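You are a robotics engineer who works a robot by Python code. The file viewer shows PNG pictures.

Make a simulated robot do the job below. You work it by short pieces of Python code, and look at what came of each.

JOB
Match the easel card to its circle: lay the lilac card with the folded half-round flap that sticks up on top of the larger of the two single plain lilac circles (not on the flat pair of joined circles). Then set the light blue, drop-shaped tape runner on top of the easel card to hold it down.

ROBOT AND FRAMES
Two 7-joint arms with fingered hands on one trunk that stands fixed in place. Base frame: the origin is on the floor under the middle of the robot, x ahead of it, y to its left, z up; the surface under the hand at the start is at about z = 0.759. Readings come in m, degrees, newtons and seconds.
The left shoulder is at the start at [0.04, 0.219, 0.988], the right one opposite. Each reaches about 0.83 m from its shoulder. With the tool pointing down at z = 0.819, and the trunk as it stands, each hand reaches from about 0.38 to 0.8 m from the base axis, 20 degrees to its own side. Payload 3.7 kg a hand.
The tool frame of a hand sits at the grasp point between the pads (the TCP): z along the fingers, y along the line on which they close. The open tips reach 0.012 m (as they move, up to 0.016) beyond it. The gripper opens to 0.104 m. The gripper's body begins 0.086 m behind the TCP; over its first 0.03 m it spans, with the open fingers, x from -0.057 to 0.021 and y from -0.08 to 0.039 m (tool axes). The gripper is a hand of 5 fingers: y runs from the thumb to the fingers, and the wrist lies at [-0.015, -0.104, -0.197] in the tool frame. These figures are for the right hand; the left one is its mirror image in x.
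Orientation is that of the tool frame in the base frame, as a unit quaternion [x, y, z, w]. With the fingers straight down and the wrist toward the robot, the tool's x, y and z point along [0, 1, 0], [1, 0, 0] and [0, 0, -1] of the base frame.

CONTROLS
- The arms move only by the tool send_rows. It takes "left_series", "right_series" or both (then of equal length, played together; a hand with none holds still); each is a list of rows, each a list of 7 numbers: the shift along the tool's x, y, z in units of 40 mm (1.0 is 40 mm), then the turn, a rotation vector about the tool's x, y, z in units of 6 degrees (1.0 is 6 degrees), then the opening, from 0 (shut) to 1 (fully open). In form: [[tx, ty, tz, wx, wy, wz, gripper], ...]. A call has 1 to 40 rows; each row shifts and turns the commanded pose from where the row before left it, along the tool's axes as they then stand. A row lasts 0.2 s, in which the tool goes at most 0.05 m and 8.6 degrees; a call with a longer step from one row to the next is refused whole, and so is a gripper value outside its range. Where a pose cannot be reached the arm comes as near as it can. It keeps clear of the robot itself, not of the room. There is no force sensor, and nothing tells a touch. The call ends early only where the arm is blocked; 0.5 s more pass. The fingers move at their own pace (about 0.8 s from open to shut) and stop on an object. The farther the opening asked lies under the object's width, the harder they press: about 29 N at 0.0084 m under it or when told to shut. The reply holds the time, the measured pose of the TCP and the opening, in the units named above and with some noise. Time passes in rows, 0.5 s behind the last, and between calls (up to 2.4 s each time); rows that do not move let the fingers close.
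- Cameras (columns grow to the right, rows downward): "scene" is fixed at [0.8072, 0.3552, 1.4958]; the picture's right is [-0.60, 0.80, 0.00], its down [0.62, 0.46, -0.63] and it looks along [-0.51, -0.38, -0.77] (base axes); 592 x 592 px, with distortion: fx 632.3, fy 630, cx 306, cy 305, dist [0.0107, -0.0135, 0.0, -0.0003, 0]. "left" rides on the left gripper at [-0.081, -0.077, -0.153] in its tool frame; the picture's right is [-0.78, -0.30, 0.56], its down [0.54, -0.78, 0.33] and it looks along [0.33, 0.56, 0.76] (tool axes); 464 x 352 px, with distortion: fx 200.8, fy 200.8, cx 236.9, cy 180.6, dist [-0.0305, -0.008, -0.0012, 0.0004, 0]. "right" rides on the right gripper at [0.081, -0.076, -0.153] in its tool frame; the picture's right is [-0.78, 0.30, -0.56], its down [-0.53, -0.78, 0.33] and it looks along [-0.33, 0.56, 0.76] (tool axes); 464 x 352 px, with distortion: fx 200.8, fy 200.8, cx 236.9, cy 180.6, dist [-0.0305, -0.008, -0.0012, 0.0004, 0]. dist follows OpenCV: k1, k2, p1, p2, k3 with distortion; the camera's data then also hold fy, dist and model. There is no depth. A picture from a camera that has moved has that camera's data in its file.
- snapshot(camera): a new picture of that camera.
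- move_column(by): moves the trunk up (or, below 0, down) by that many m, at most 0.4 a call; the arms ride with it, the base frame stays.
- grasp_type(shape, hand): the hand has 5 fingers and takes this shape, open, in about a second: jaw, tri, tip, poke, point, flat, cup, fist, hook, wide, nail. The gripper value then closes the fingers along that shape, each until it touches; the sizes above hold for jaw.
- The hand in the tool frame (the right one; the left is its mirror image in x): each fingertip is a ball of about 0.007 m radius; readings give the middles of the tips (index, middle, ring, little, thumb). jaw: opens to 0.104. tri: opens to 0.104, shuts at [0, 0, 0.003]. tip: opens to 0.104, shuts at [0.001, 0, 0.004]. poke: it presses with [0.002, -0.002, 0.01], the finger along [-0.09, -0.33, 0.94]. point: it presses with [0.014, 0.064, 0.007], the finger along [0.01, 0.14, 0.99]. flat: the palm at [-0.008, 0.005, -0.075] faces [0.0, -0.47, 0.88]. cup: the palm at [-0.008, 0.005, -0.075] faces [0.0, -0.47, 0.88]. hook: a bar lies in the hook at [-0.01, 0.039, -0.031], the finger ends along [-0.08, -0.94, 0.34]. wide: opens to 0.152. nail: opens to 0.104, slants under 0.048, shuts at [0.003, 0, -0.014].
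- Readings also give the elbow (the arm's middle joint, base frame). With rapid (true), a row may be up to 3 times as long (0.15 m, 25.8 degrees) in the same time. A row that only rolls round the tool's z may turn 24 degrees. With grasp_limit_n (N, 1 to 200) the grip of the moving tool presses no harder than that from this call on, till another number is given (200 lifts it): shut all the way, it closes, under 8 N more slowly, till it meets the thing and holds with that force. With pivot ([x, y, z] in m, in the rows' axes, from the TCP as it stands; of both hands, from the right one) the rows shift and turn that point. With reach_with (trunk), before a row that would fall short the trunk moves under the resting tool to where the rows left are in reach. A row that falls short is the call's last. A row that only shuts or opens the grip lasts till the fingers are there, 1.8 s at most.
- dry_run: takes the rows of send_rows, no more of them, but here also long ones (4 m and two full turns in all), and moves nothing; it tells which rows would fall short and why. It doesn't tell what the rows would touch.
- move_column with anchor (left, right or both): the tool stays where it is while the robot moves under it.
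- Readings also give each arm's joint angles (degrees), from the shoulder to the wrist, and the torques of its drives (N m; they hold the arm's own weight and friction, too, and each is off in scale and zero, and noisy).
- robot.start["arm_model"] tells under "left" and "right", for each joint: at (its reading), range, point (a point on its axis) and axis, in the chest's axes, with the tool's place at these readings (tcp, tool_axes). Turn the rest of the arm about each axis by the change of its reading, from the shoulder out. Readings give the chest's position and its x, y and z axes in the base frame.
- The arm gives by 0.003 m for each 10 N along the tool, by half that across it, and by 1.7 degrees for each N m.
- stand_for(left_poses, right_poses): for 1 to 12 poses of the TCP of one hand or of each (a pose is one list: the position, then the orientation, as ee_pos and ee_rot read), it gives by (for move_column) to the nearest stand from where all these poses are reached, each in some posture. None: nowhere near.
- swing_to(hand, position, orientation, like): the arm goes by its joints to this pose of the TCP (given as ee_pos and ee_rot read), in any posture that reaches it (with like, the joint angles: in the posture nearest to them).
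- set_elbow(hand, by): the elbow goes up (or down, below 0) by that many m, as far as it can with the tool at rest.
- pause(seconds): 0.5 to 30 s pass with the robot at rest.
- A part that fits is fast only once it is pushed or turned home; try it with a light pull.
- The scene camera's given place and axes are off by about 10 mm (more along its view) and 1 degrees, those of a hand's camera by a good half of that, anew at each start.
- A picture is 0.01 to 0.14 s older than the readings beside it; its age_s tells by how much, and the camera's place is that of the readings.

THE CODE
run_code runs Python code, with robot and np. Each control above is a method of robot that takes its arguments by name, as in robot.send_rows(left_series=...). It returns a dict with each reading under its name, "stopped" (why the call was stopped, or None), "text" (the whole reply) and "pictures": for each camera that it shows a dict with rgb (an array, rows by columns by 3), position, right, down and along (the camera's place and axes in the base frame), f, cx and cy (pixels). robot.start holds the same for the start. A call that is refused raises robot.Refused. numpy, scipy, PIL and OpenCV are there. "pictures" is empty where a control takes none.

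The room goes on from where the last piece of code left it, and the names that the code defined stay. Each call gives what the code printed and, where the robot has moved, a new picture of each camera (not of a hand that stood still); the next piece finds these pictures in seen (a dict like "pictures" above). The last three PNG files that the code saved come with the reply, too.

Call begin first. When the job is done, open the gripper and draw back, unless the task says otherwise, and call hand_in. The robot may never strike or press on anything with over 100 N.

Request:
begin()

```text
The code runs in /workdir/runs/start0.
t: 0.0
left_ee_pos: [0.4324, 0.325, 0.9971]
left_ee_rot: [0.707, 0.707, -0.002, 0.0]
left_finger_gap: 0.1039
left_shape: jaw
left_fingertips: [[-0.0054, 0.0577, 0.0032], [0.0118, 0.059, 0.0037], [0.0282, 0.0603, -0.0002], [0.0434, 0.0565, -0.0194], [-0.0003, -0.0587, 0.0023]]
left_joint angles: [77.6, 58.3, -27.3, 112.2, 73.2, -114.3, 36.7]
left_joint torques: [10.67, 1.1, 5.19, -0.49, -0.21, 0.66, 0.14]
left_elbow: [0.2155, 0.4839, 0.9666]
right_ee_pos: [0.4871, -0.0764, 0.9827]
right_ee_rot: [0.707, 0.707, -0.001, -0.001]
right_finger_gap: 0.1038
right_shape: jaw
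right_fingertips: [[0.0062, 0.058, 0.0028], [-0.0106, 0.0592, 0.0038], [-0.0274, 0.0594, -0.0002], [-0.0426, 0.057, -0.0192], [0.0003, -0.0595, 0.0018]]
right_joint angles: [107.1, 29.3, -74.2, 102.8, -105.8, 99.2, -110.1]
right_joint torques: [14.06, 0.45, 5.09, -1.93, -0.52, -0.41, -0.06]
right_elbow: [0.3145, -0.3579, 1.0754]
trunk travel left (down, up): [-0.225, 0.246]
chest position: [0.001, 0.0006, 0.987]
chest axes: [[1.0, -0.0002, -0.0014], [0.0002, 1.0, -0.0011], [0.0014, 0.0011, 1.0]]
at 0 s; pictures: scene, right, left
```

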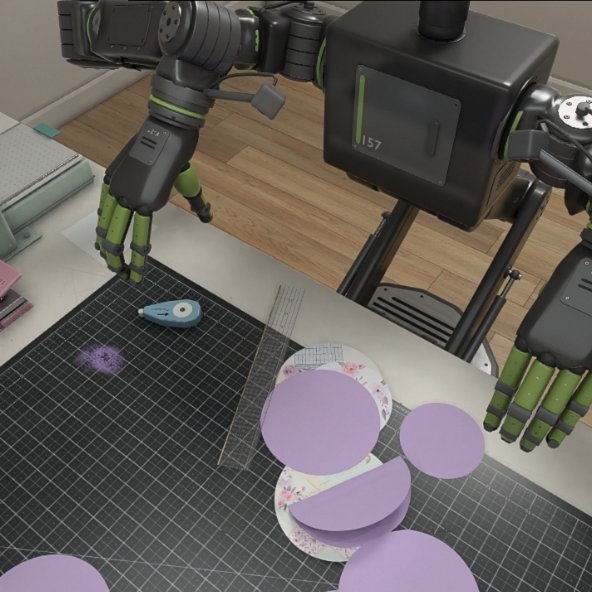

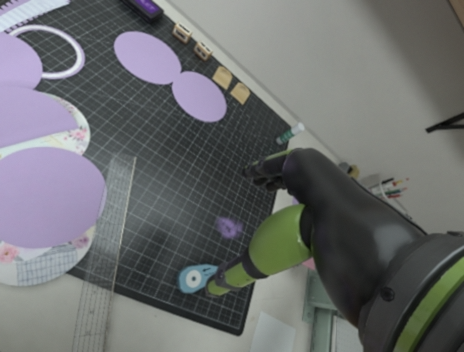

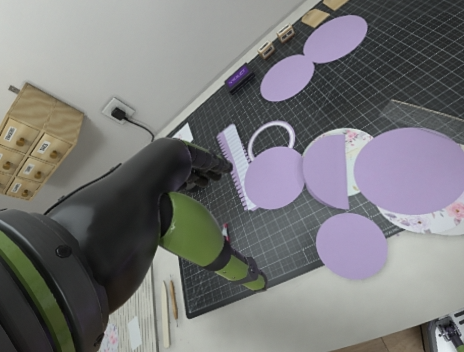

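```python
from PIL import Image
import cv2
P=robot.start['pictures']
for k,v in P.items():
    print(k,{a:(np.round(b,4).tolist() if a!='rgb' and not isinstance(b,str) else None) for a,b in v.items()})
def save(im,name,box=None,s=2):
    I=Image.fromarray(im)
    if box: I=I.crop(box)
    I=I.resize((int(I.width*s),int(I.height*s)),Image.BICUBIC); I.save(name)
save(P['scene']['rgb'],'a.png',(200,290,520,592),3.5)
save(P['left']['rgb'],'b.png',(200,60,464,320),4)
save(P['right']['rgb'],'c.png',(0,0,300,352),3)
print(robot.start.keys())
print(robot.start['arm_model'])
```

```text
scene {'position': [0.8072, 0.3552, 1.4958], 'right': [-0.5998, 0.8002, 0.0], 'down': [0.6197, 0.4645, -0.6326], 'along': [-0.5062, -0.3794, -0.7744], 'f': 632.3, 'cx': 306.0, 'cy': 305.0, 'fy': 630.0, 'dist': [0.0107, -0.0135, 0.0, -0.0003, 0.0], 'model': None, 'age_s': 0.092, 'rgb': None}
right {'position': [0.4115, 0.0072, 1.1364], 'right': [0.2975, -0.7752, 0.5571], 'down': [-0.777, -0.5357, -0.3306], 'along': [0.5548, -0.3345, -0.7618], 'f': 200.8, 'cx': 236.9, 'cy': 180.6, 'fy': 200.8, 'dist': [-0.0305, -0.008, -0.0012, 0.0004, 0.0], 'model': None, 'age_s': 0.106, 'rgb': None}
left {'position': [0.3563, 0.2432, 1.1515], 'right': [-0.2963, -0.7769, -0.5555], 'down': [-0.7781, 0.5337, -0.3312], 'along': [0.5538, 0.3341, -0.7627], 'f': 200.8, 'cx': 236.9, 'cy': 180.6, 'fy': 200.8, 'dist': [-0.0305, -0.008, -0.0012, 0.0004, 0.0], 'model': None, 'age_s': 0.095, 'rgb': None}
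dict_keys(['stopped', 'text', 't', 'left_ee_pos', 'left_ee_rot', 'left_finger_gap', 'left_shape', 'left_fingertips', 'left_joint angles', 'left_joint torques', 'left_elbow', 'right_ee_pos', 'right_ee_rot', 'right_finger_gap', 'right_shape', 'right_fingertips', 'right_joint angles', 'right_joint torques', 'right_elbow', 'trunk travel left (down, up)', 'chest position', 'chest axes', 'pictures', 'arm_model'])
{'left': {'at': [77.56, 58.29, -27.27, 112.22, 73.22, -114.3, 36.7], 'range': [[-66.0, 170.0], [-23.0, 147.0], [-147.0, 147.0], [2.0, 144.0], [-164.0, 164.0], [-115.0, 115.0], [-172.0, 172.0]], 'point': [[0.0387, 0.1496, 0.0008], [0.0387, 0.2181, 0.0009], [0.0875, 0.299, -0.0097], [0.2129, 0.4831, -0.0188], [0.2581, 0.4459, 0.057], [0.3247, 0.3373, 0.21], [0.3579, 0.3374, 0.1662]], 'axis': [[0.0, -1.0, -0.0011], [0.2141, -0.001, 0.9768], [-0.5135, -0.8508, 0.1116], [0.6405, -0.4666, -0.6099], [-0.3344, 0.5455, -0.7685], [-0.4769, -0.8013, -0.3613], [-0.6032, -0.0006, 0.7976]], 'slides': [False, False, False, False, False, False, False], 'tcp': [0.4295, 0.3225, 0.013], 'tool_axes': [[0.0002, 1.0, 0.001], [1.0, -0.0002, 0.0018], [0.0018, 0.001, -1.0]]}, 'right': {'at': [107.07, 29.26, -74.18, 102.8, -105.77, 99.18, -110.1], 'range': [[-66.0, 170.0], [-23.0, 147.0], [-147.0, 147.0], [2.0, 144.0], [-164.0, 164.0], [-115.0, 115.0], [-172.0, 172.0]], 'point': [[0.0387, -0.1517, 0.0005], [0.0387, -0.2202, 0.0004], [0.118, -0.2667, 0.0248], [0.3105, -0.3585, 0.0898], [0.3448, -0.2775, 0.1278], [0.3796, -0.0931, 0.1942], [0.4128, -0.093, 0.1503]], 'axis': [[0.0, -1.0, -0.0011], [0.2948, 0.001, -0.9556], [0.8337, -0.489, 0.2567], [-0.411, -0.2388, 0.8798], [0.1751, 0.9264, 0.3332], [-0.7494, 0.3449, -0.5652], [0.6025, 0.001, -0.7981]], 'slides': [False, False, False, False, False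, False, False], 'tcp': [0.4842, -0.0778, -0.003], 'tool_axes': [[0.0005, 1.0, 0.0016], [1.0, -0.0005, 0.0008], [0.0008, 0.0016, -1.0]]}}
at 0 s; pictures: a.png, b.png, c.png
```

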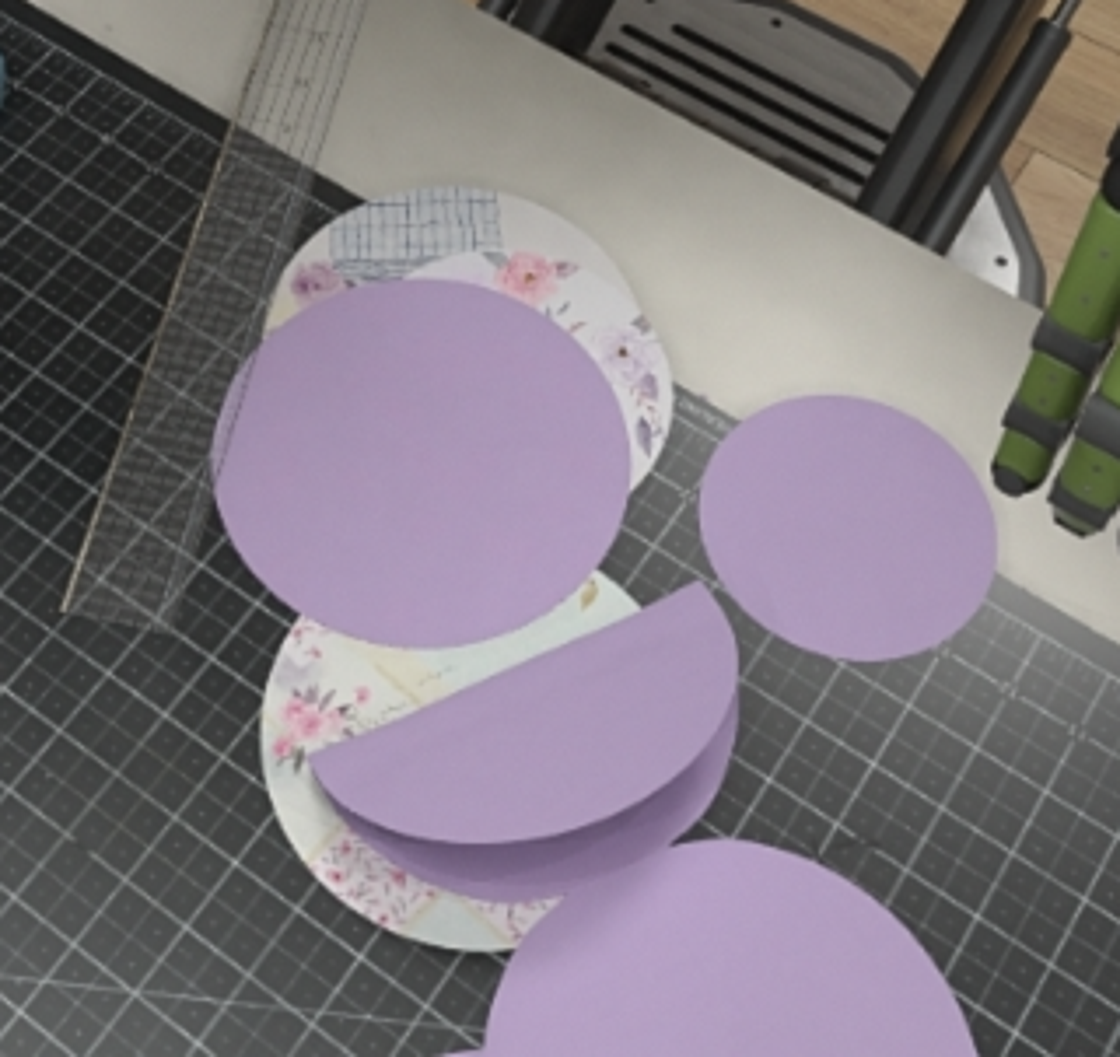

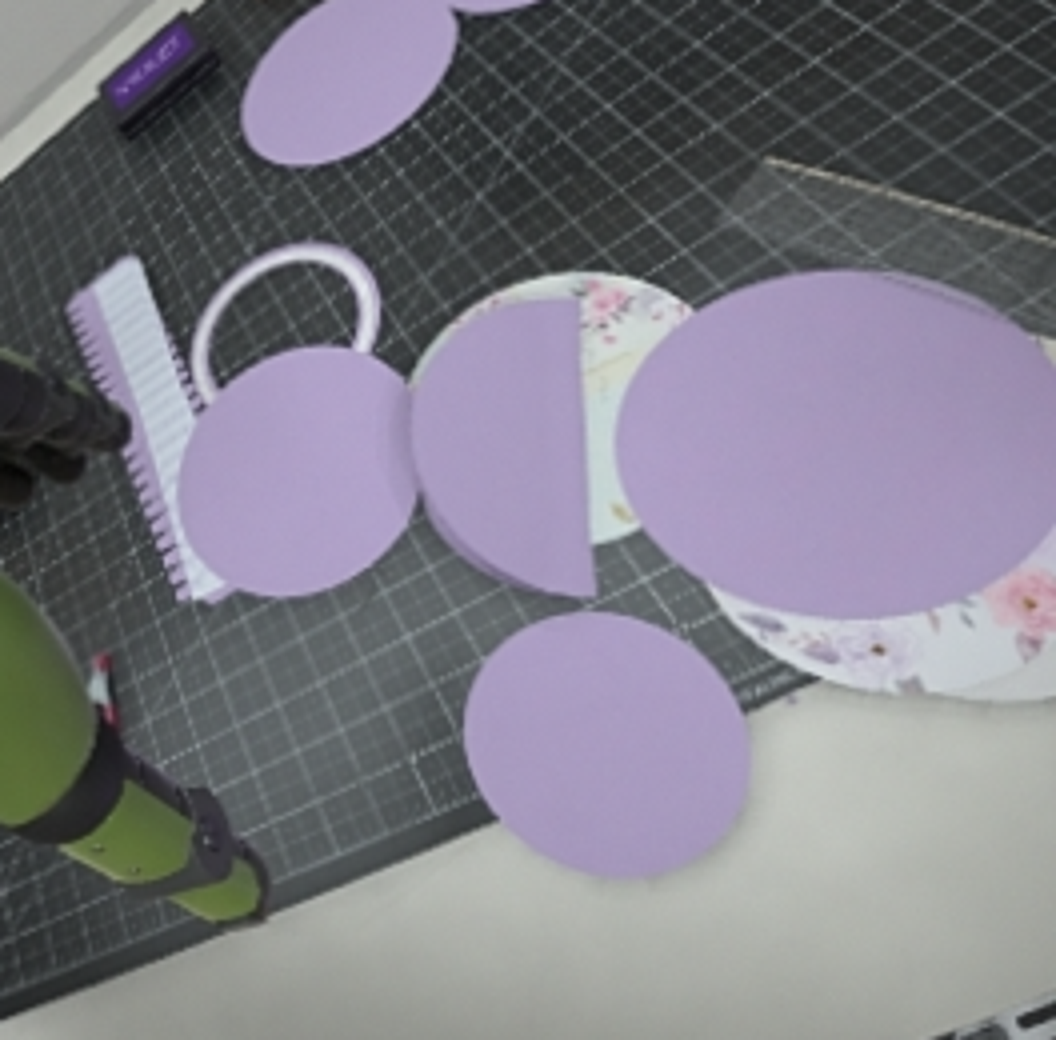

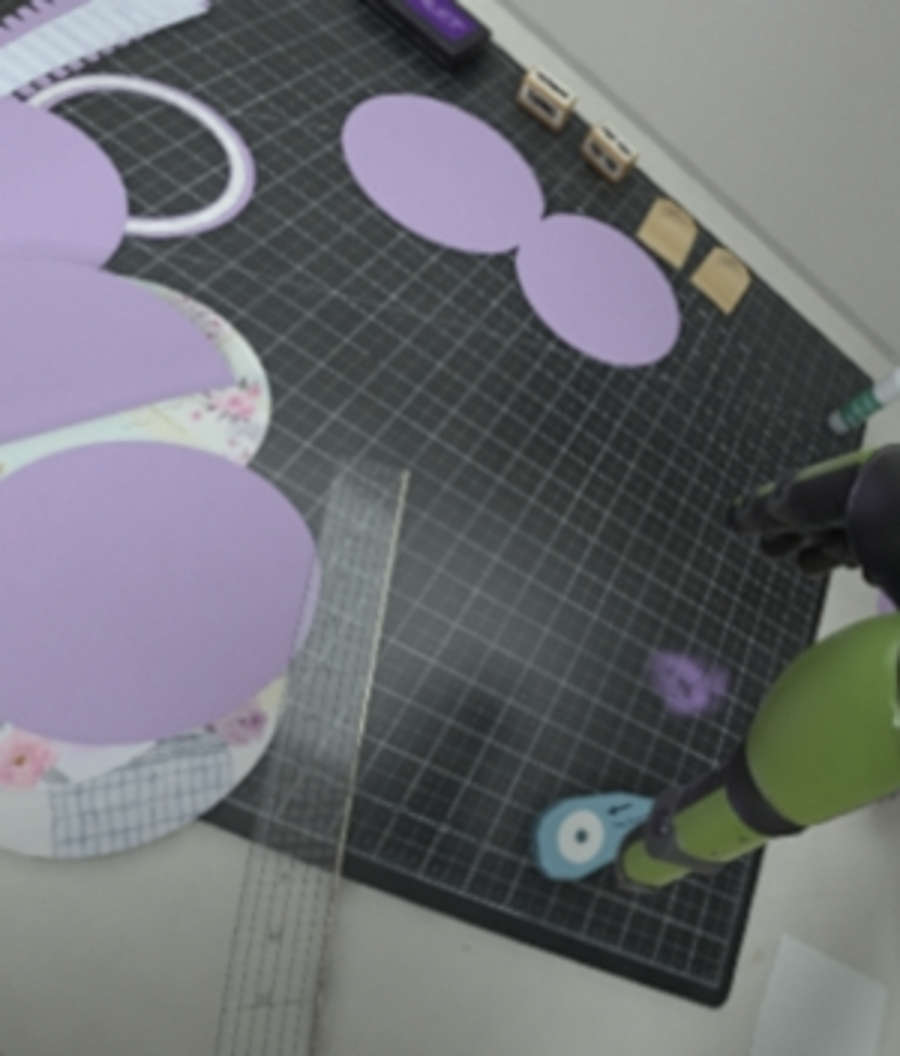

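```python
from scipy.spatial.transform import Rotation as R
def Kd(c):
    return np.array([[c['f'],0,c['cx']],[0,c.get('fy',c['f']),c['cy']],[0,0,1.]]),np.array(c.get('dist',[0]*5),float)
def Rc(c): return np.array([c['right'],c['down'],c['along']],float)
def proj(c,X):
    X=np.atleast_2d(np.array(X,float)); Y=(X-np.array(c['position']))@Rc(c).T
    K,d=Kd(c); x=Y[:,0]/Y[:,2]; y=Y[:,1]/Y[:,2]; r2=x*x+y*y
    k=1+d[0]*r2+d[1]*r2**2+d[4]*r2**3
    xd=x*k+2*d[2]*x*y+d[3]*(r2+2*x*x); yd=y*k+d[2]*(r2+2*y*y)+2*d[3]*x*y
    uv=np.stack([K[0,0]*xd+K[0,2],K[1,1]*yd+K[1,2]],1)
    uv[(Y[:,2]<=0.01)|(r2>4)]=-1000
    return uv
def ray(c,uv):
    K,d=Kd(c); p=cv2.undistortPointsIter(np.array(uv,float).reshape(-1,1,2),K,d,None,None,(3,50,1e-9)).reshape(-1,2)
    D=np.c_[p,np.ones(len(p))]@Rc(c); return D/np.linalg.norm(D,axis=1)[:,None]
def onz(c,uv,z=0.76):
    D=ray(c,uv); o=np.array(c['position']); t=(z-o[2])/D[:,2]; return o+D*t[:,None]
def tri(obs):
    A=np.zeros((3,3));b=np.zeros(3)
    for c,uv in obs:
        d=ray(c,[uv])[0]; M=np.eye(3)-np.outer(d,d); A+=M; b+=M@np.array(c['position'])
    X=np.linalg.solve(A,b)
    return X,[np.round(proj(c,X)[0]-uv,1).tolist() for c,uv in obs]
def top(c,x0=0.25,x1=0.85,y0=-0.25,y1=0.5,z=0.76,res=0.001,grid=0.05):
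    xs=np.arange(x1,x0,-res); ys=np.arange(y1,y0,-res)
    XX,YY=np.meshgrid(xs,ys,indexing='ij')
    uv=proj(c,np.stack([XX.ravel(),YY.ravel(),np.full(XX.size,z)],1)).astype(np.float32)
    im=cv2.remap(c['rgb'],uv[:,0].reshape(XX.shape),uv[:,1].reshape(XX.shape),cv2.INTER_CUBIC)
    im=np.ascontiguousarray(im)
    if grid:
        for x in np.arange(np.ceil(x0/grid)*grid,x1,grid):
            r=int(round((x1-x)/res)); cv2.line(im,(0,r),(12,r),(255,255,0),1); cv2.putText(im,'%.2f'%x,(14,r+4),0,0.4,(255,255,0),1)
            for y in np.arange(np.ceil(y0/grid)*grid,y1,grid):
                cc=int(round((y1-y)/res)); cv2.drawMarker(im,(cc,r),(255,0,0),cv2.MARKER_CROSS,5,1)
        for y in np.arange(np.ceil(y0/grid)*grid,y1,grid):
            cc=int(round((y1-y)/res)); cv2.putText(im,'%.2f'%y,(cc-14,12),0,0.4,(255,255,0),1)
    return im
for k,n in zip(['scene','left','right'],'abc'):
    Image.fromarray(top(P[k],res=0.0007)).save(n+'.png')
```

```text
at 0 s; pictures: a.png, b.png, c.png
```

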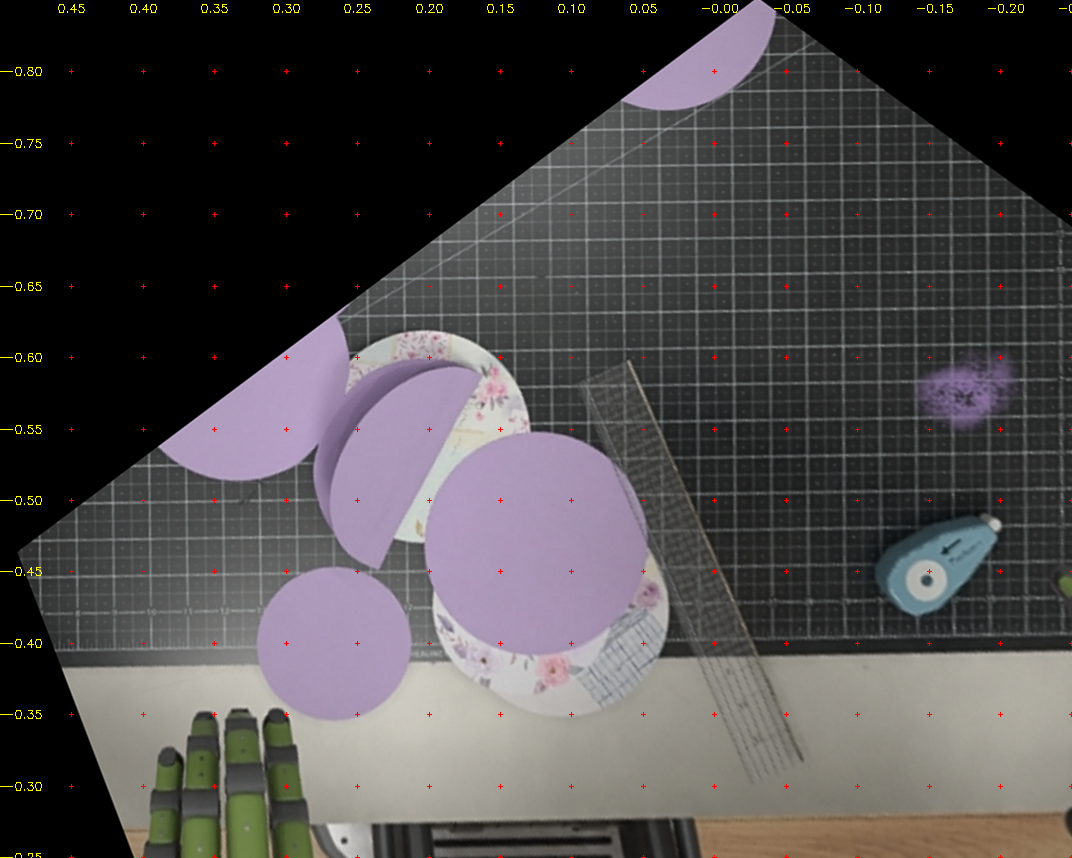

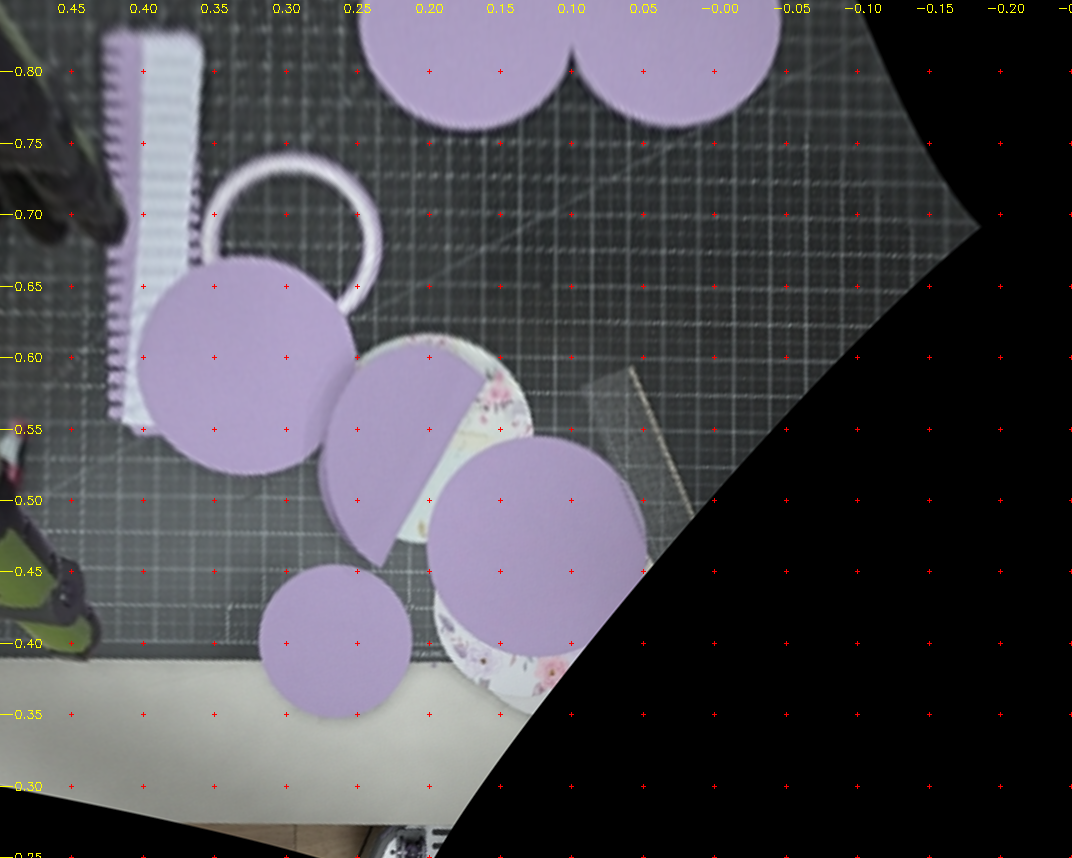

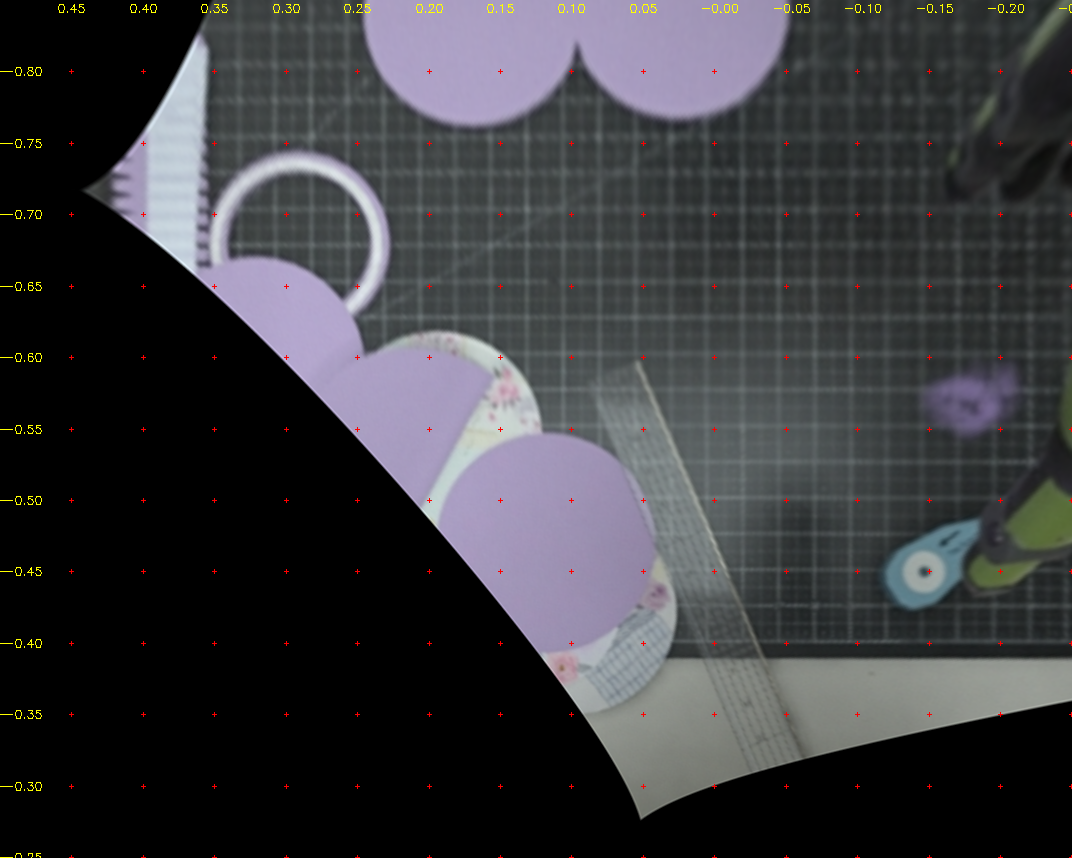

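```python
from scipy.optimize import least_squares
sc=P['scene']; lc=P['left']
# flap outline picked in the enlarged crops
fs=np.array([(310,757),(330,797),(380,829),(480,844),(580,829),(660,789),(715,735),(738,670),(728,615),(700,580)])/3.5+[200,290]-0.5
fl=np.array([(578,298),(520,300),(460,325),(425,375),(412,430),(425,490),(465,548),(530,584),(596,597)])/4+[200,60]-0.5
for c,f in((sc,fs),(lc,fl)):
    e=onz(c,[f[0],f[-1]],0.761); print(np.round(e,4),np.linalg.norm(e[0]-e[1]))
    m=e.mean(0); u=(e[0]-e[1]); Rr=np.linalg.norm(u)/2; u/=2*Rr; a=np.cross([0,0,1],u)
    def res(p):
        al=p[0]; v=a*np.cos(al)+np.array([0,0,1])*np.sin(al); n=np.cross(u,v)
        D=ray(c,f); o=np.array(c['position']); t=((m-o)@n)/(D@n); X=o+D*t[:,None]
        return np.linalg.norm(X-m,axis=1)-Rr
    for a0 in (0.2,0.6):
        s=least_squares(res,[a0]); print(np.degrees(s.x),np.round(s.fun*1000,1),m,a)
AM=robot.start['arm_model']
def fk(hand,q,chest=np.array([0.001,0.0006,0.987])):
    m=AM[hand]; T=np.eye(4); pts=[]
    for i in range(7):
        ax=np.array(m['axis'][i]); p=np.array(m['point'][i]); Rm=R.from_rotvec(ax/np.linalg.norm(ax)*np.radians(q[i]-m['at'][i])).as_matrix()
        pts.append(T[:3,:3]@p+T[:3,3]+chest)
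        Ti=np.eye(4); Ti[:3,:3]=Rm; Ti[:3,3]=p-Rm@p; T=T@Ti
    return T[:3,:3]@np.array(m['tcp'])+T[:3,3]+chest, T[:3,:3]@np.array(m['tool_axes']).T, np.array(pts)
print(fk('left',AM['left']['at']))
```

```text
[[0.5874 0.1638 0.761 ]
 [0.452  0.2357 0.761 ]] 0.1532688746054282
[22.49681494] [ 0.   3.1  2.6 -0.6 -1.1 -0.5  1.2  2.2  2.  -0. ] [0.51969921 0.19976297 0.761     ] [ 0.46894666  0.88322649 -0.        ]
[22.49682032] [ 0.   3.1  2.6 -0.6 -1.1 -0.5  1.2  2.2  2.  -0. ] [0.51969921 0.19976297 0.761     ] [ 0.46894666  0.88322649 -0.        ]
[[0.5849 0.1601 0.761 ]
 [0.4526 0.234  0.761 ]] 0.15149534807019732
[24.01413774] [ 0.   3.3  6.   3.6  3.4  3.1  3.7  1.3 -0. ] [0.51874926 0.19703463 0.761     ] [ 0.48757388  0.87308173 -0.        ]
[24.01325577] [ 0.   3.3  6.   3.6  3.4  3.1  3.7  1.3 -0. ] [0.51874926 0.19703463 0.761     ] [ 0.48757388  0.87308173 -0.        ]
(array([0.4305, 0.3231, 1.    ]), array([[ 2.0e-04,  1.0e+00,  1.8e-03],
       [ 1.0e+00, -2.0e-04,  1.0e-03],
       [ 1.0e-03,  1.8e-03, -1.0e+00]]), array([[0.0397, 0.1502, 0.9878],
       [0.0397, 0.2187, 0.9879],
       [0.0885, 0.2996, 0.9773],
       [0.2139, 0.4837, 0.9682],
       [0.2591, 0.4465, 1.044 ],
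       [0.3257, 0.3379, 1.197 ],
       [0.3589, 0.338 , 1.1532]]))
at 0 s; pictures: none, as the robot has not moved
```

```python
Z=np.array([0,0,1.])
def Rflap(th,pitch):
    a=np.array([np.cos(np.radians(th)),np.sin(np.radians(th)),0]); p=np.radians(pitch)
    z=-(a*np.cos(p)+Z*np.sin(p)); y=-(-a*np.sin(p)+Z*np.cos(p)); return np.stack([np.cross(y,z),y,z],1)
def ik(hand,p,Rm,q0,dz=0,w=0.0005):
    rg=np.array(AM[hand]['range']); ch=np.array([0.001,0.0006,0.987+dz])
    def res(q):
        pp,RR,_=fk(hand,q,ch); return np.r_[(pp-p)*10,R.from_matrix(RR@Rm.T).as_rotvec(),w*(q-q0)/57]
    s=least_squares(res,np.clip(q0,rg[:,0]+1,rg[:,1]-1),bounds=(rg[:,0],rg[:,1]))
    return s.x,np.linalg.norm(s.fun[:6]),fk(hand,s.x,ch)[2][3]
rng=np.random.default_rng(0)
rg=np.array(AM['left']['range'])
for dz in (0,0.12):
  for nm,p,th in (('grasp',[0.548,0.25,0.787],61),('place5',[0.40,0.13,0.787],5),('place210',[0.53,0.165,0.787],210)):
    print(dz,nm); S=[]
    for i in range(14):
        q0=np.array(AM['left']['at']) if i==0 else rng.uniform(rg[:,0],rg[:,1])*0.7+0.3*rg.mean(1)
        q,e,el=ik('left',np.array(p),Rflap(th,33),q0,dz)
        if e<1e-3: S.append((np.min(np.minimum(q-rg[:,0],rg[:,1]-q)),np.round(q),np.round(el,2),i))
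    for s in sorted(S,key=lambda s:-s[0])[:5]: print('  ',round(s[0]),*s[1:])
```

```text
0 grasp
   27 [  97.   38. -108.   53.  122.  -88.   73.] [0.3  0.4  1.01] 1
   20 [  89.   39.  -89.   53.  -71.   95. -104.] [0.3  0.4  0.98] 12
   19 [  87.   39.  -86.   53.  -74.   96. -104.] [0.3  0.4  0.98] 8
   19 [  87.   39.  -85.   53.  -74.   96. -104.] [0.3  0.4  0.98] 11
   12 [  80.   38.  -67.   53.  -87.  103. -103.] [0.3  0.4  0.95] 7
0 place5
   8 [  81.   33.  -78.   87.  -80.  107. -119.] [0.31 0.37 0.95] 7
   0 [  73.   30.  -65.   87.   92. -115.   62.] [0.31 0.36 0.91] 10
   0 [  73.   30.  -65.   87.  -88.  115. -118.] [0.31 0.36 0.91] 8
   0 [  73.   30.  -65.   87.   92. -115.   62.] [0.31 0.36 0.91] 4
   0 [  73.   30.  -65.   87.   92. -115.   62.] [0.31 0.36 0.91] 0
0 place210
   31 [  99.   30. -103.  100. -103.   84.  102.] [0.32 0.36 1.03] 12
   25 [  92.   31.  -94.  100. -108.   90.  100.] [0.32 0.36 1.  ] 5
   21 [ 88.  31. -88. 100.  68. -94. -81.] [0.32 0.36 0.98] 13
   13 [  78.   30.  -76.  100.   61. -102.  -85.] [0.32 0.36 0.93] 0
   0 [  63.   24.  -55.  100. -134.  115.   85.] [0.31 0.33 0.86] 2
0.12 grasp
   31 [  77.   35.  -90.   46.  -73.   84. -112.] [0.3  0.39 1.05] 3
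   29 [ 75.  35. -85.  46. 103. -86.  69.] [0.3  0.39 1.04] 6
   26 [ 71.  35. -75.  46.  95. -89.  70.] [0.3  0.38 1.03] 4
   26 [  71.   35.  -75.   46.  -85.   89. -111.] [0.3  0.38 1.03] 9
   24 [  70.   34.  -71.   46.  -88.   91. -110.] [0.3  0.38 1.02] 10
0.12 place5
   28 [  80.   31.  -98.   82.  -80.   87. -126.] [0.32 0.37 1.06] 4
   27 [ 79.  31. -97.  82.  99. -88.  55.] [0.32 0.37 1.05] 3
   26 [ 78.  31. -95.  82.  98. -89.  55.] [0.31 0.37 1.05] 7
   20 [  72.   31.  -85.   82.  -88.   95. -125.] [0.31 0.37 1.02] 8
   1 [  52.   25.  -53.   82.   69. -114.   52.] [0.28 0.34 0.94] 0
0.12 place210
   39 [  84.   28. -106.   95. -117.   76.  105.] [0.33 0.35 1.07] 4
   34 [ 79.  29. -98.  96.  59. -81. -78.] [0.32 0.36 1.05] 3
   33 [  78.   29.  -97.   95. -122.   82.  102.] [0.32 0.36 1.04] 11
   29 [  73.   29.  -91.   95. -125.   86.   99.] [0.31 0.36 1.02] 13
   27 [ 69.  29. -85.  96.  52. -88. -83.] [0.31 0.36 1.01] 0
at 0 s; pictures: none, as the robot has not moved
```

```python
last=dict(robot.start)
cmd={h:[np.array(last[h+'_ee_pos']),R.from_quat(last[h+'_ee_rot']).as_matrix(),1.0] for h in ('left','right')}
def sync(h,r=None):
    r=r or last; cmd[h][0]=np.array(r[h+'_ee_pos']); cmd[h][1]=R.from_quat(r[h+'_ee_rot']).as_matrix()
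def upd(r):
    global last
    last=dict(last); last.update(r); return r
def rows_to(start,p,Rm,g,step=0.02,ang=5,nmin=1,ease=False):
    p0,R0,g0=start; p=np.array(p,float)
    rv=R.from_matrix(R0.T@Rm).as_rotvec()
    n=max(nmin,int(np.ceil(np.linalg.norm(p-p0)/step)),int(np.ceil(np.degrees(np.linalg.norm(rv))/ang)))
    ts=np.linspace(0,1,n+1)
    if ease:
        n=int(np.ceil(n*1.5)); ts=np.linspace(0,1,n+1); ts=ts*ts*(3-2*ts)
    rows=[]
    for i in range(n):
        Ri=R0@R.from_rotvec(rv*ts[i]).as_matrix(); dt=ts[i+1]-ts[i]
        rows.append([*(Ri.T@(p-p0)*dt/0.04),*(np.degrees(rv)*dt/6),g])
    return [[float(x) for x in r] for r in rows]
def show(h,r=None):
    r=r or last
    Rm=R.from_quat(r[h+'_ee_rot']).as_matrix()
    print(h,'pos',r[h+'_ee_pos'],'err mm',np.round((np.array(r[h+'_ee_pos'])-cmd[h][0])*1000,1),'rot err',np.round(np.degrees(R.from_matrix(Rm@cmd[h][1].T).as_rotvec()),1),'gap',r[h+'_finger_gap'],'q',r[h+'_joint angles'],'elbow',r[h+'_elbow'],'stopped',r.get('stopped'))
def go(h,p=None,Rm=None,g=None,step=0.02,ang=5,nmin=1,ease=False,dry=False,hold=0,**kw):
    p=cmd[h][0] if p is None else np.array(p,float); Rm=cmd[h][1] if Rm is None else Rm; g=cmd[h][2] if g is None else g
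    rows=rows_to(cmd[h],p,Rm,g,step,ang,nmin,ease)+[[0,0,0,0,0,0,g]]*hold
    if dry:
        print(robot.dry_run(**{h+'_series':rows[:40]})['text']); return
    for i in range(0,len(rows),40):
        r=upd(robot.send_rows(**{h+'_series':rows[i:i+40]},**kw))
        if r['stopped']:
            print('STOPPED',r['text']); sync(h); cmd[h][2]=g; return r
    cmd[h]=[p.copy(),Rm.copy(),g]; show(h); return r
r=upd(robot.move_column(by=0.12)); print(r['text']); sync('left'); sync('right')
r=upd(robot.set_elbow(hand='left',by=0.04)); print(r['text'])
aa=np.array([0.48,0.877,0])
go('left',[0.58,0.31,0.93],Rflap(61,33),dry=True)
```

```text
t: 2.1
left_ee_pos: [0.4316, 0.3258, 1.1172]
left_ee_rot: [0.707, 0.707, -0.002, 0.0]
left_finger_gap: 0.1039
left_shape: jaw
left_fingertips: [[-0.0054, 0.0577, 0.0032], [0.0118, 0.059, 0.0037], [0.0282, 0.0603, -0.0002], [0.0434, 0.0565, -0.0194], [-0.0003, -0.0587, 0.0023]]
left_joint angles: [77.1, 58.3, -26.9, 112.4, 73.2, -114.4, 36.7]
left_joint torques: [11.61, 0.69, 4.76, -1.02, -0.18, 0.63, 0.12]
left_elbow: [0.2142, 0.4839, 1.0851]
right_ee_pos: [0.4865, -0.0761, 1.1018]
right_ee_rot: [0.708, 0.706, -0.002, -0.001]
right_finger_gap: 0.1038
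right_shape: jaw
right_fingertips: [[0.0062, 0.058, 0.0028], [-0.0106, 0.0592, 0.0038], [-0.0274, 0.0594, -0.0002], [-0.0426, 0.057, -0.0192], [0.0003, -0.0595, 0.0018]]
right_joint angles: [106.9, 29.3, -74.1, 103.0, -105.9, 99.3, -109.9]
right_joint torques: [14.38, 0.04, 4.86, -1.55, -0.35, -0.35, -0.13]
right_elbow: [0.3135, -0.3549, 1.1939]
trunk travel left (down, up): [-0.345, 0.126]
chest position: [0.0018, 0.0016, 1.1077]
chest axes: [[1.0, 0.0, -0.0019], [0.0, 1.0, -0.0011], [0.0019, 0.0011, 1.0]]
t: 3.2
left_ee_pos: [0.4318, 0.3253, 1.1171]
left_ee_rot: [0.708, 0.707, -0.002, 0.0]
left_finger_gap: 0.1035
left_shape: jaw
left_fingertips: [[-0.0054, 0.0577, 0.0032], [0.0118, 0.059, 0.0037], [0.0282, 0.0603, -0.0002], [0.0434, 0.0565, -0.0194], [-0.0003, -0.0587, 0.0023]]
left_joint angles: [87.6, 66.6, -44.2, 113.3, 79.9, -103.6, 39.5]
left_joint torques: [9.41, -0.16, 5.95, -0.83, -0.36, 0.73, 0.17]
left_elbow: [0.1788, 0.508, 1.1237]
right_ee_pos: [0.4856, -0.0761, 1.1031]
right_ee_rot: [0.707, 0.707, -0.001, -0.001]
right_finger_gap: 0.1038
right_shape: jaw
right_fingertips: [[0.0062, 0.058, 0.0028], [-0.0106, 0.0592, 0.0038], [-0.0274, 0.0594, -0.0002], [-0.0426, 0.057, -0.0192], [0.0003, -0.0595, 0.0018]]
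right_joint angles: [105.7, 29.4, -73.7, 103.8, -106.8, 99.4, -109.6]
right_joint torques: [13.7, 0.67, 4.77, -1.79, -0.52, -0.51, 0.02]
right_elbow: [0.3159, -0.3605, 1.1995]
trunk travel left (down, up): [-0.345, 0.126]
chest position: [0.0015, 0.0012, 1.1144]
chest axes: [[1.0, 0.0, -0.0015], [0.0, 1.0, -0.0012], [0.0015, 0.0012, 1.0]]
every row is in reach
left fingertips at the last pose, as now bent (base frame): [[0.6, 0.331, 0.882], [0.585, 0.339, 0.88], [0.572, 0.35, 0.882], [0.565, 0.37, 0.895], [0.564, 0.278, 0.98]]
at 3 s; pictures: scene, right, left
```

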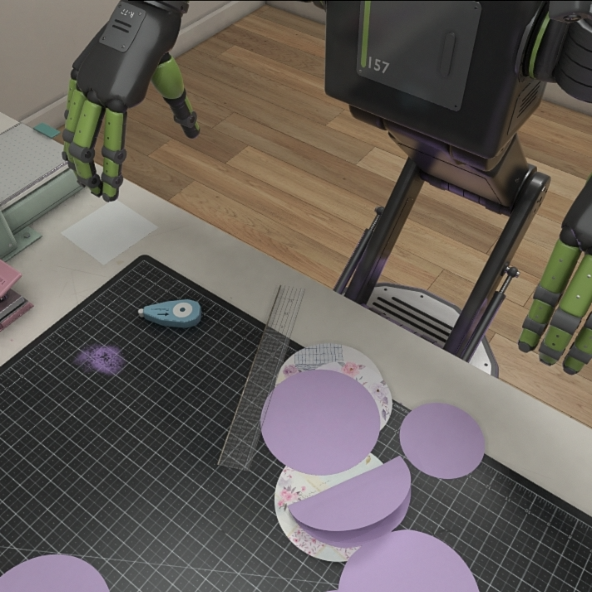

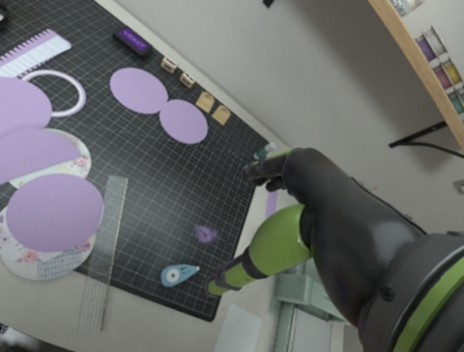

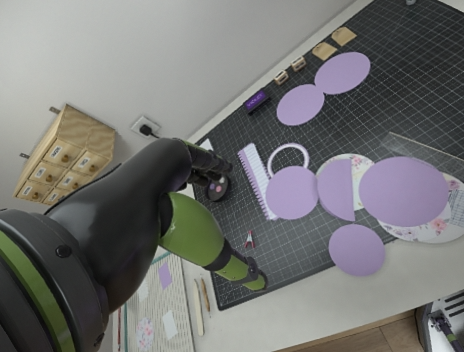

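```python
S1={k:v for k,v in seen.items()}
sync('left'); sync('right')
r=go('left',[0.565,0.28,0.92],Rflap(61,33),ang=4,step=0.015,ease=True)
r=go('left',g=0.17,hold=2); print(r['left_fingertips'])
```

```text
left pos [0.5651, 0.2801, 0.9224] err mm [0.1 0.1 2.4] rot err [ 0.2 -0.2 -0.2] gap 0.1035 q [80.4, 34.2, -61.6, 42.1, 86.1, -106.6, 69.1] elbow [0.3085, 0.3829, 1.0819] stopped None
left pos [0.5651, 0.28, 0.9225] err mm [0.1 0.  2.5] rot err [ 0.2 -0.2 -0.2] gap 0.0175 q [80.4, 34.2, -61.6, 42.1, 86.1, -106.6, 69.1] elbow [0.3085, 0.3829, 1.0819] stopped None
[[-0.0061, 0.0167, 0.004], [0.0109, 0.0159, 0.004], [0.0265, 0.0167, 0.0003], [0.0427, 0.0178, -0.0117], [0.0001, -0.0167, 0.0027]]
at 13 s; pictures: scene, left
```

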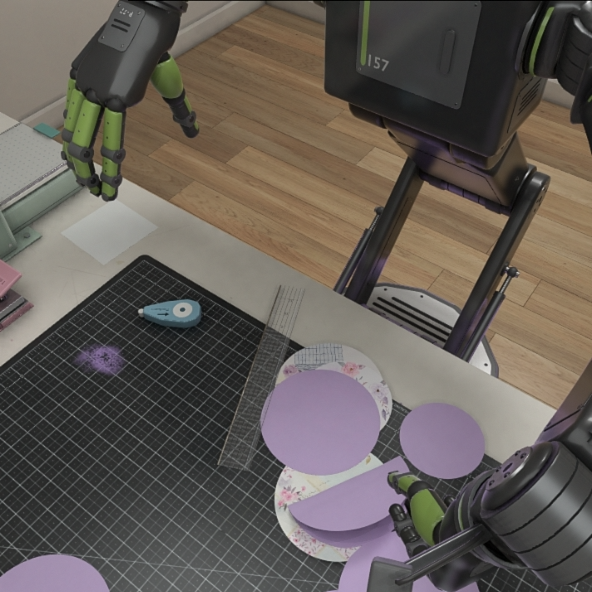

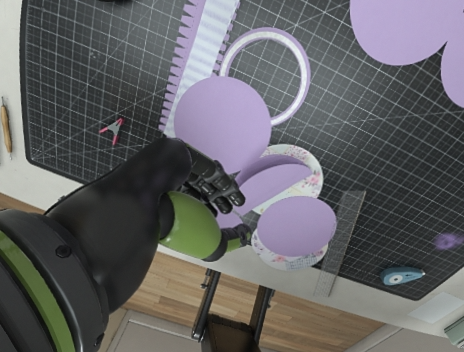

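```python
V=[]  # (camera name, picture, hand pos, hand rot)
def keep(name,pic,rd):
    if name=='scene': V.append((name,pic,None,None))
    else: V.append((name,pic,np.array(rd[name+'_ee_pos']),R.from_quat(rd[name+'_ee_rot']).as_matrix()))
keep('scene',P['scene'],None); keep('left',P['left'],robot.start); keep('right',P['right'],robot.start)
def snap(name,k=True):
    r=upd(robot.snapshot(camera=name)); pic=r['pictures'][name]
    if k: keep(name,pic,last)
    return pic
pic=snap('left'); print(last['text'][:300]); snap('right')
r=go('left',[0.60,0.34,0.86],Rflap(61,40),ang=4,step=0.015,ease=True); robot.pause(seconds=0.5); p2=snap('left')
save(pic['rgb'],'a.png',(140,60,380,300),4)
save(p2['rgb'],'b.png',(140,60,380,300),4)
```

```text
taken
left pos [0.5922, 0.3279, 0.8745] err mm [ -7.8 -12.1  14.5] rot err [-0.8  0.7  0. ] gap 0.0175 q [86.1, 19.8, -61.1, 3.4, 72.0, -97.9, 44.8] elbow [0.3422, 0.3107, 1.1011] stopped None
at 16 s; pictures: scene, left, a.png, b.png
```

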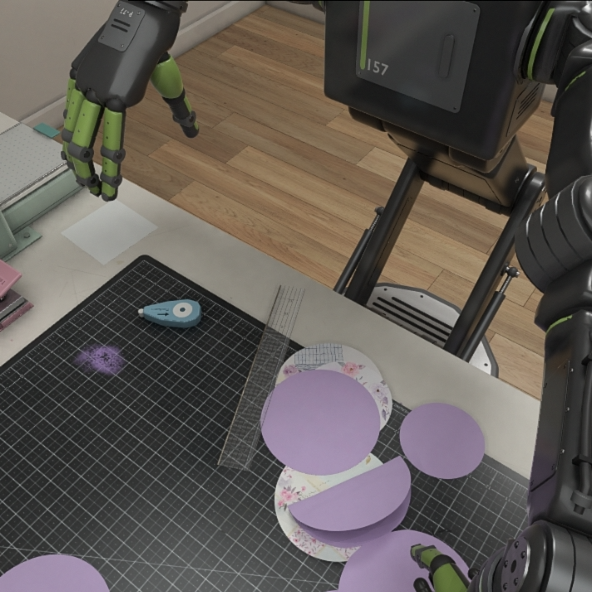

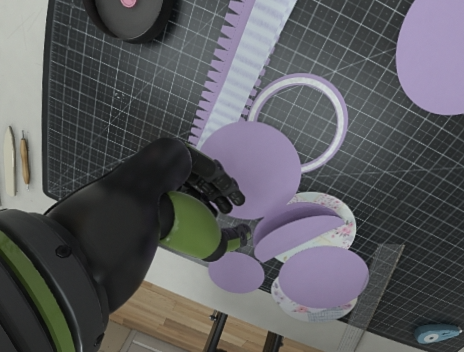

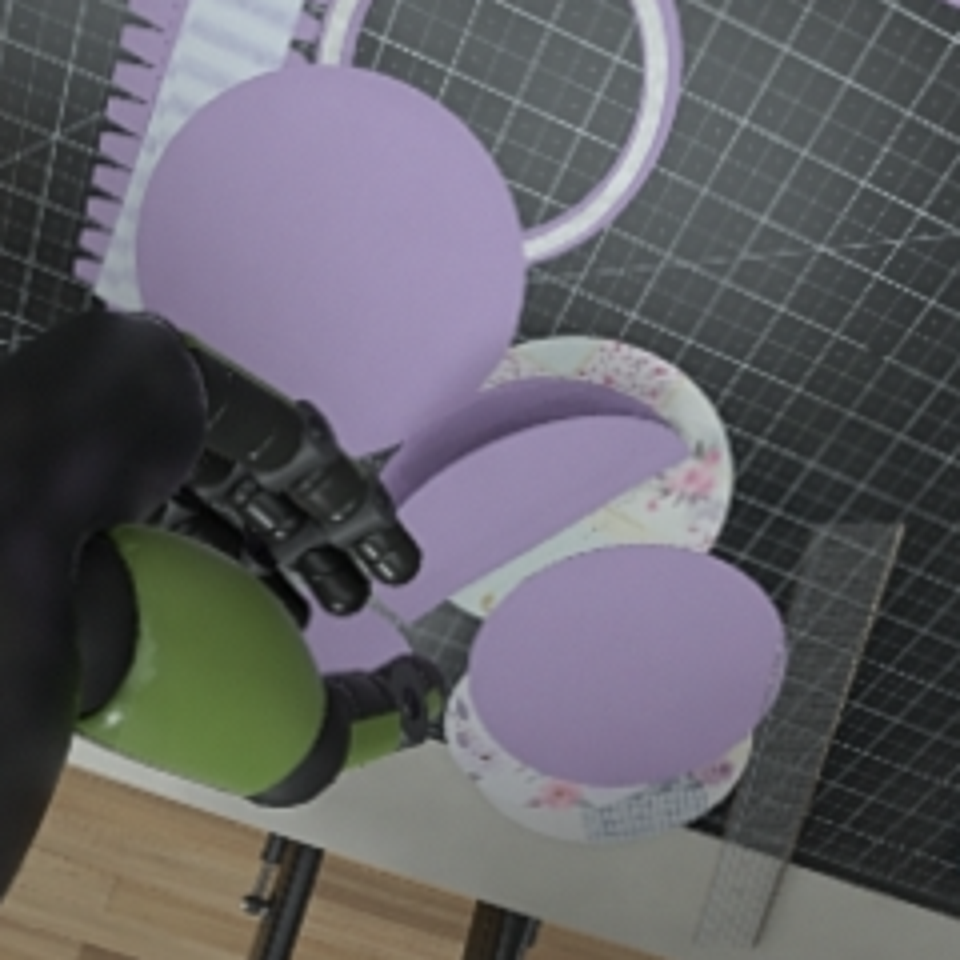

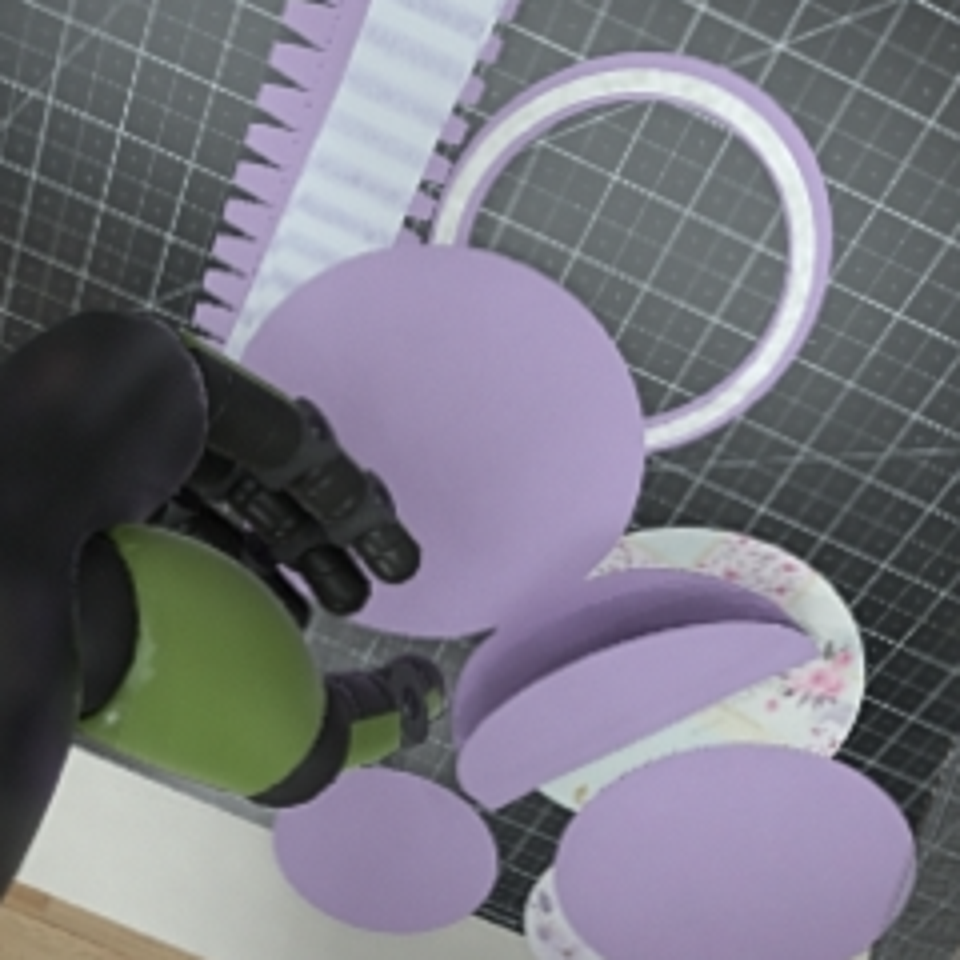

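```python
sync('left')
r=go('left',[0.56,0.27,0.87],Rflap(61,40),ang=4,step=0.015,ease=True); upd(robot.pause(seconds=0.5)); show('left'); p3=snap('left')
print(last['chest position'])
save(p3['rgb'],'a.png',(140,60,380,300),4)
```

```text
left pos [0.5602, 0.2696, 0.8707] err mm [ 0.2 -0.4  0.7] rot err [ 0.1 -0.2  0.1] gap 0.0175 q [72.8, 36.6, -58.4, 54.7, 79.1, -101.7, 75.7] elbow [0.2952, 0.3941, 1.0464] stopped None
left pos [0.5601, 0.2694, 0.8707] err mm [ 0.1 -0.6  0.7] rot err [ 0.1 -0.2  0.1] gap 0.0175 q [72.8, 36.7, -58.4, 54.8, 79.0, -101.7, 75.8] elbow [0.2952, 0.3941, 1.0464] stopped None
[0.0037, 0.0008, 1.1116]
at 19 s; pictures: scene, left, a.png
```

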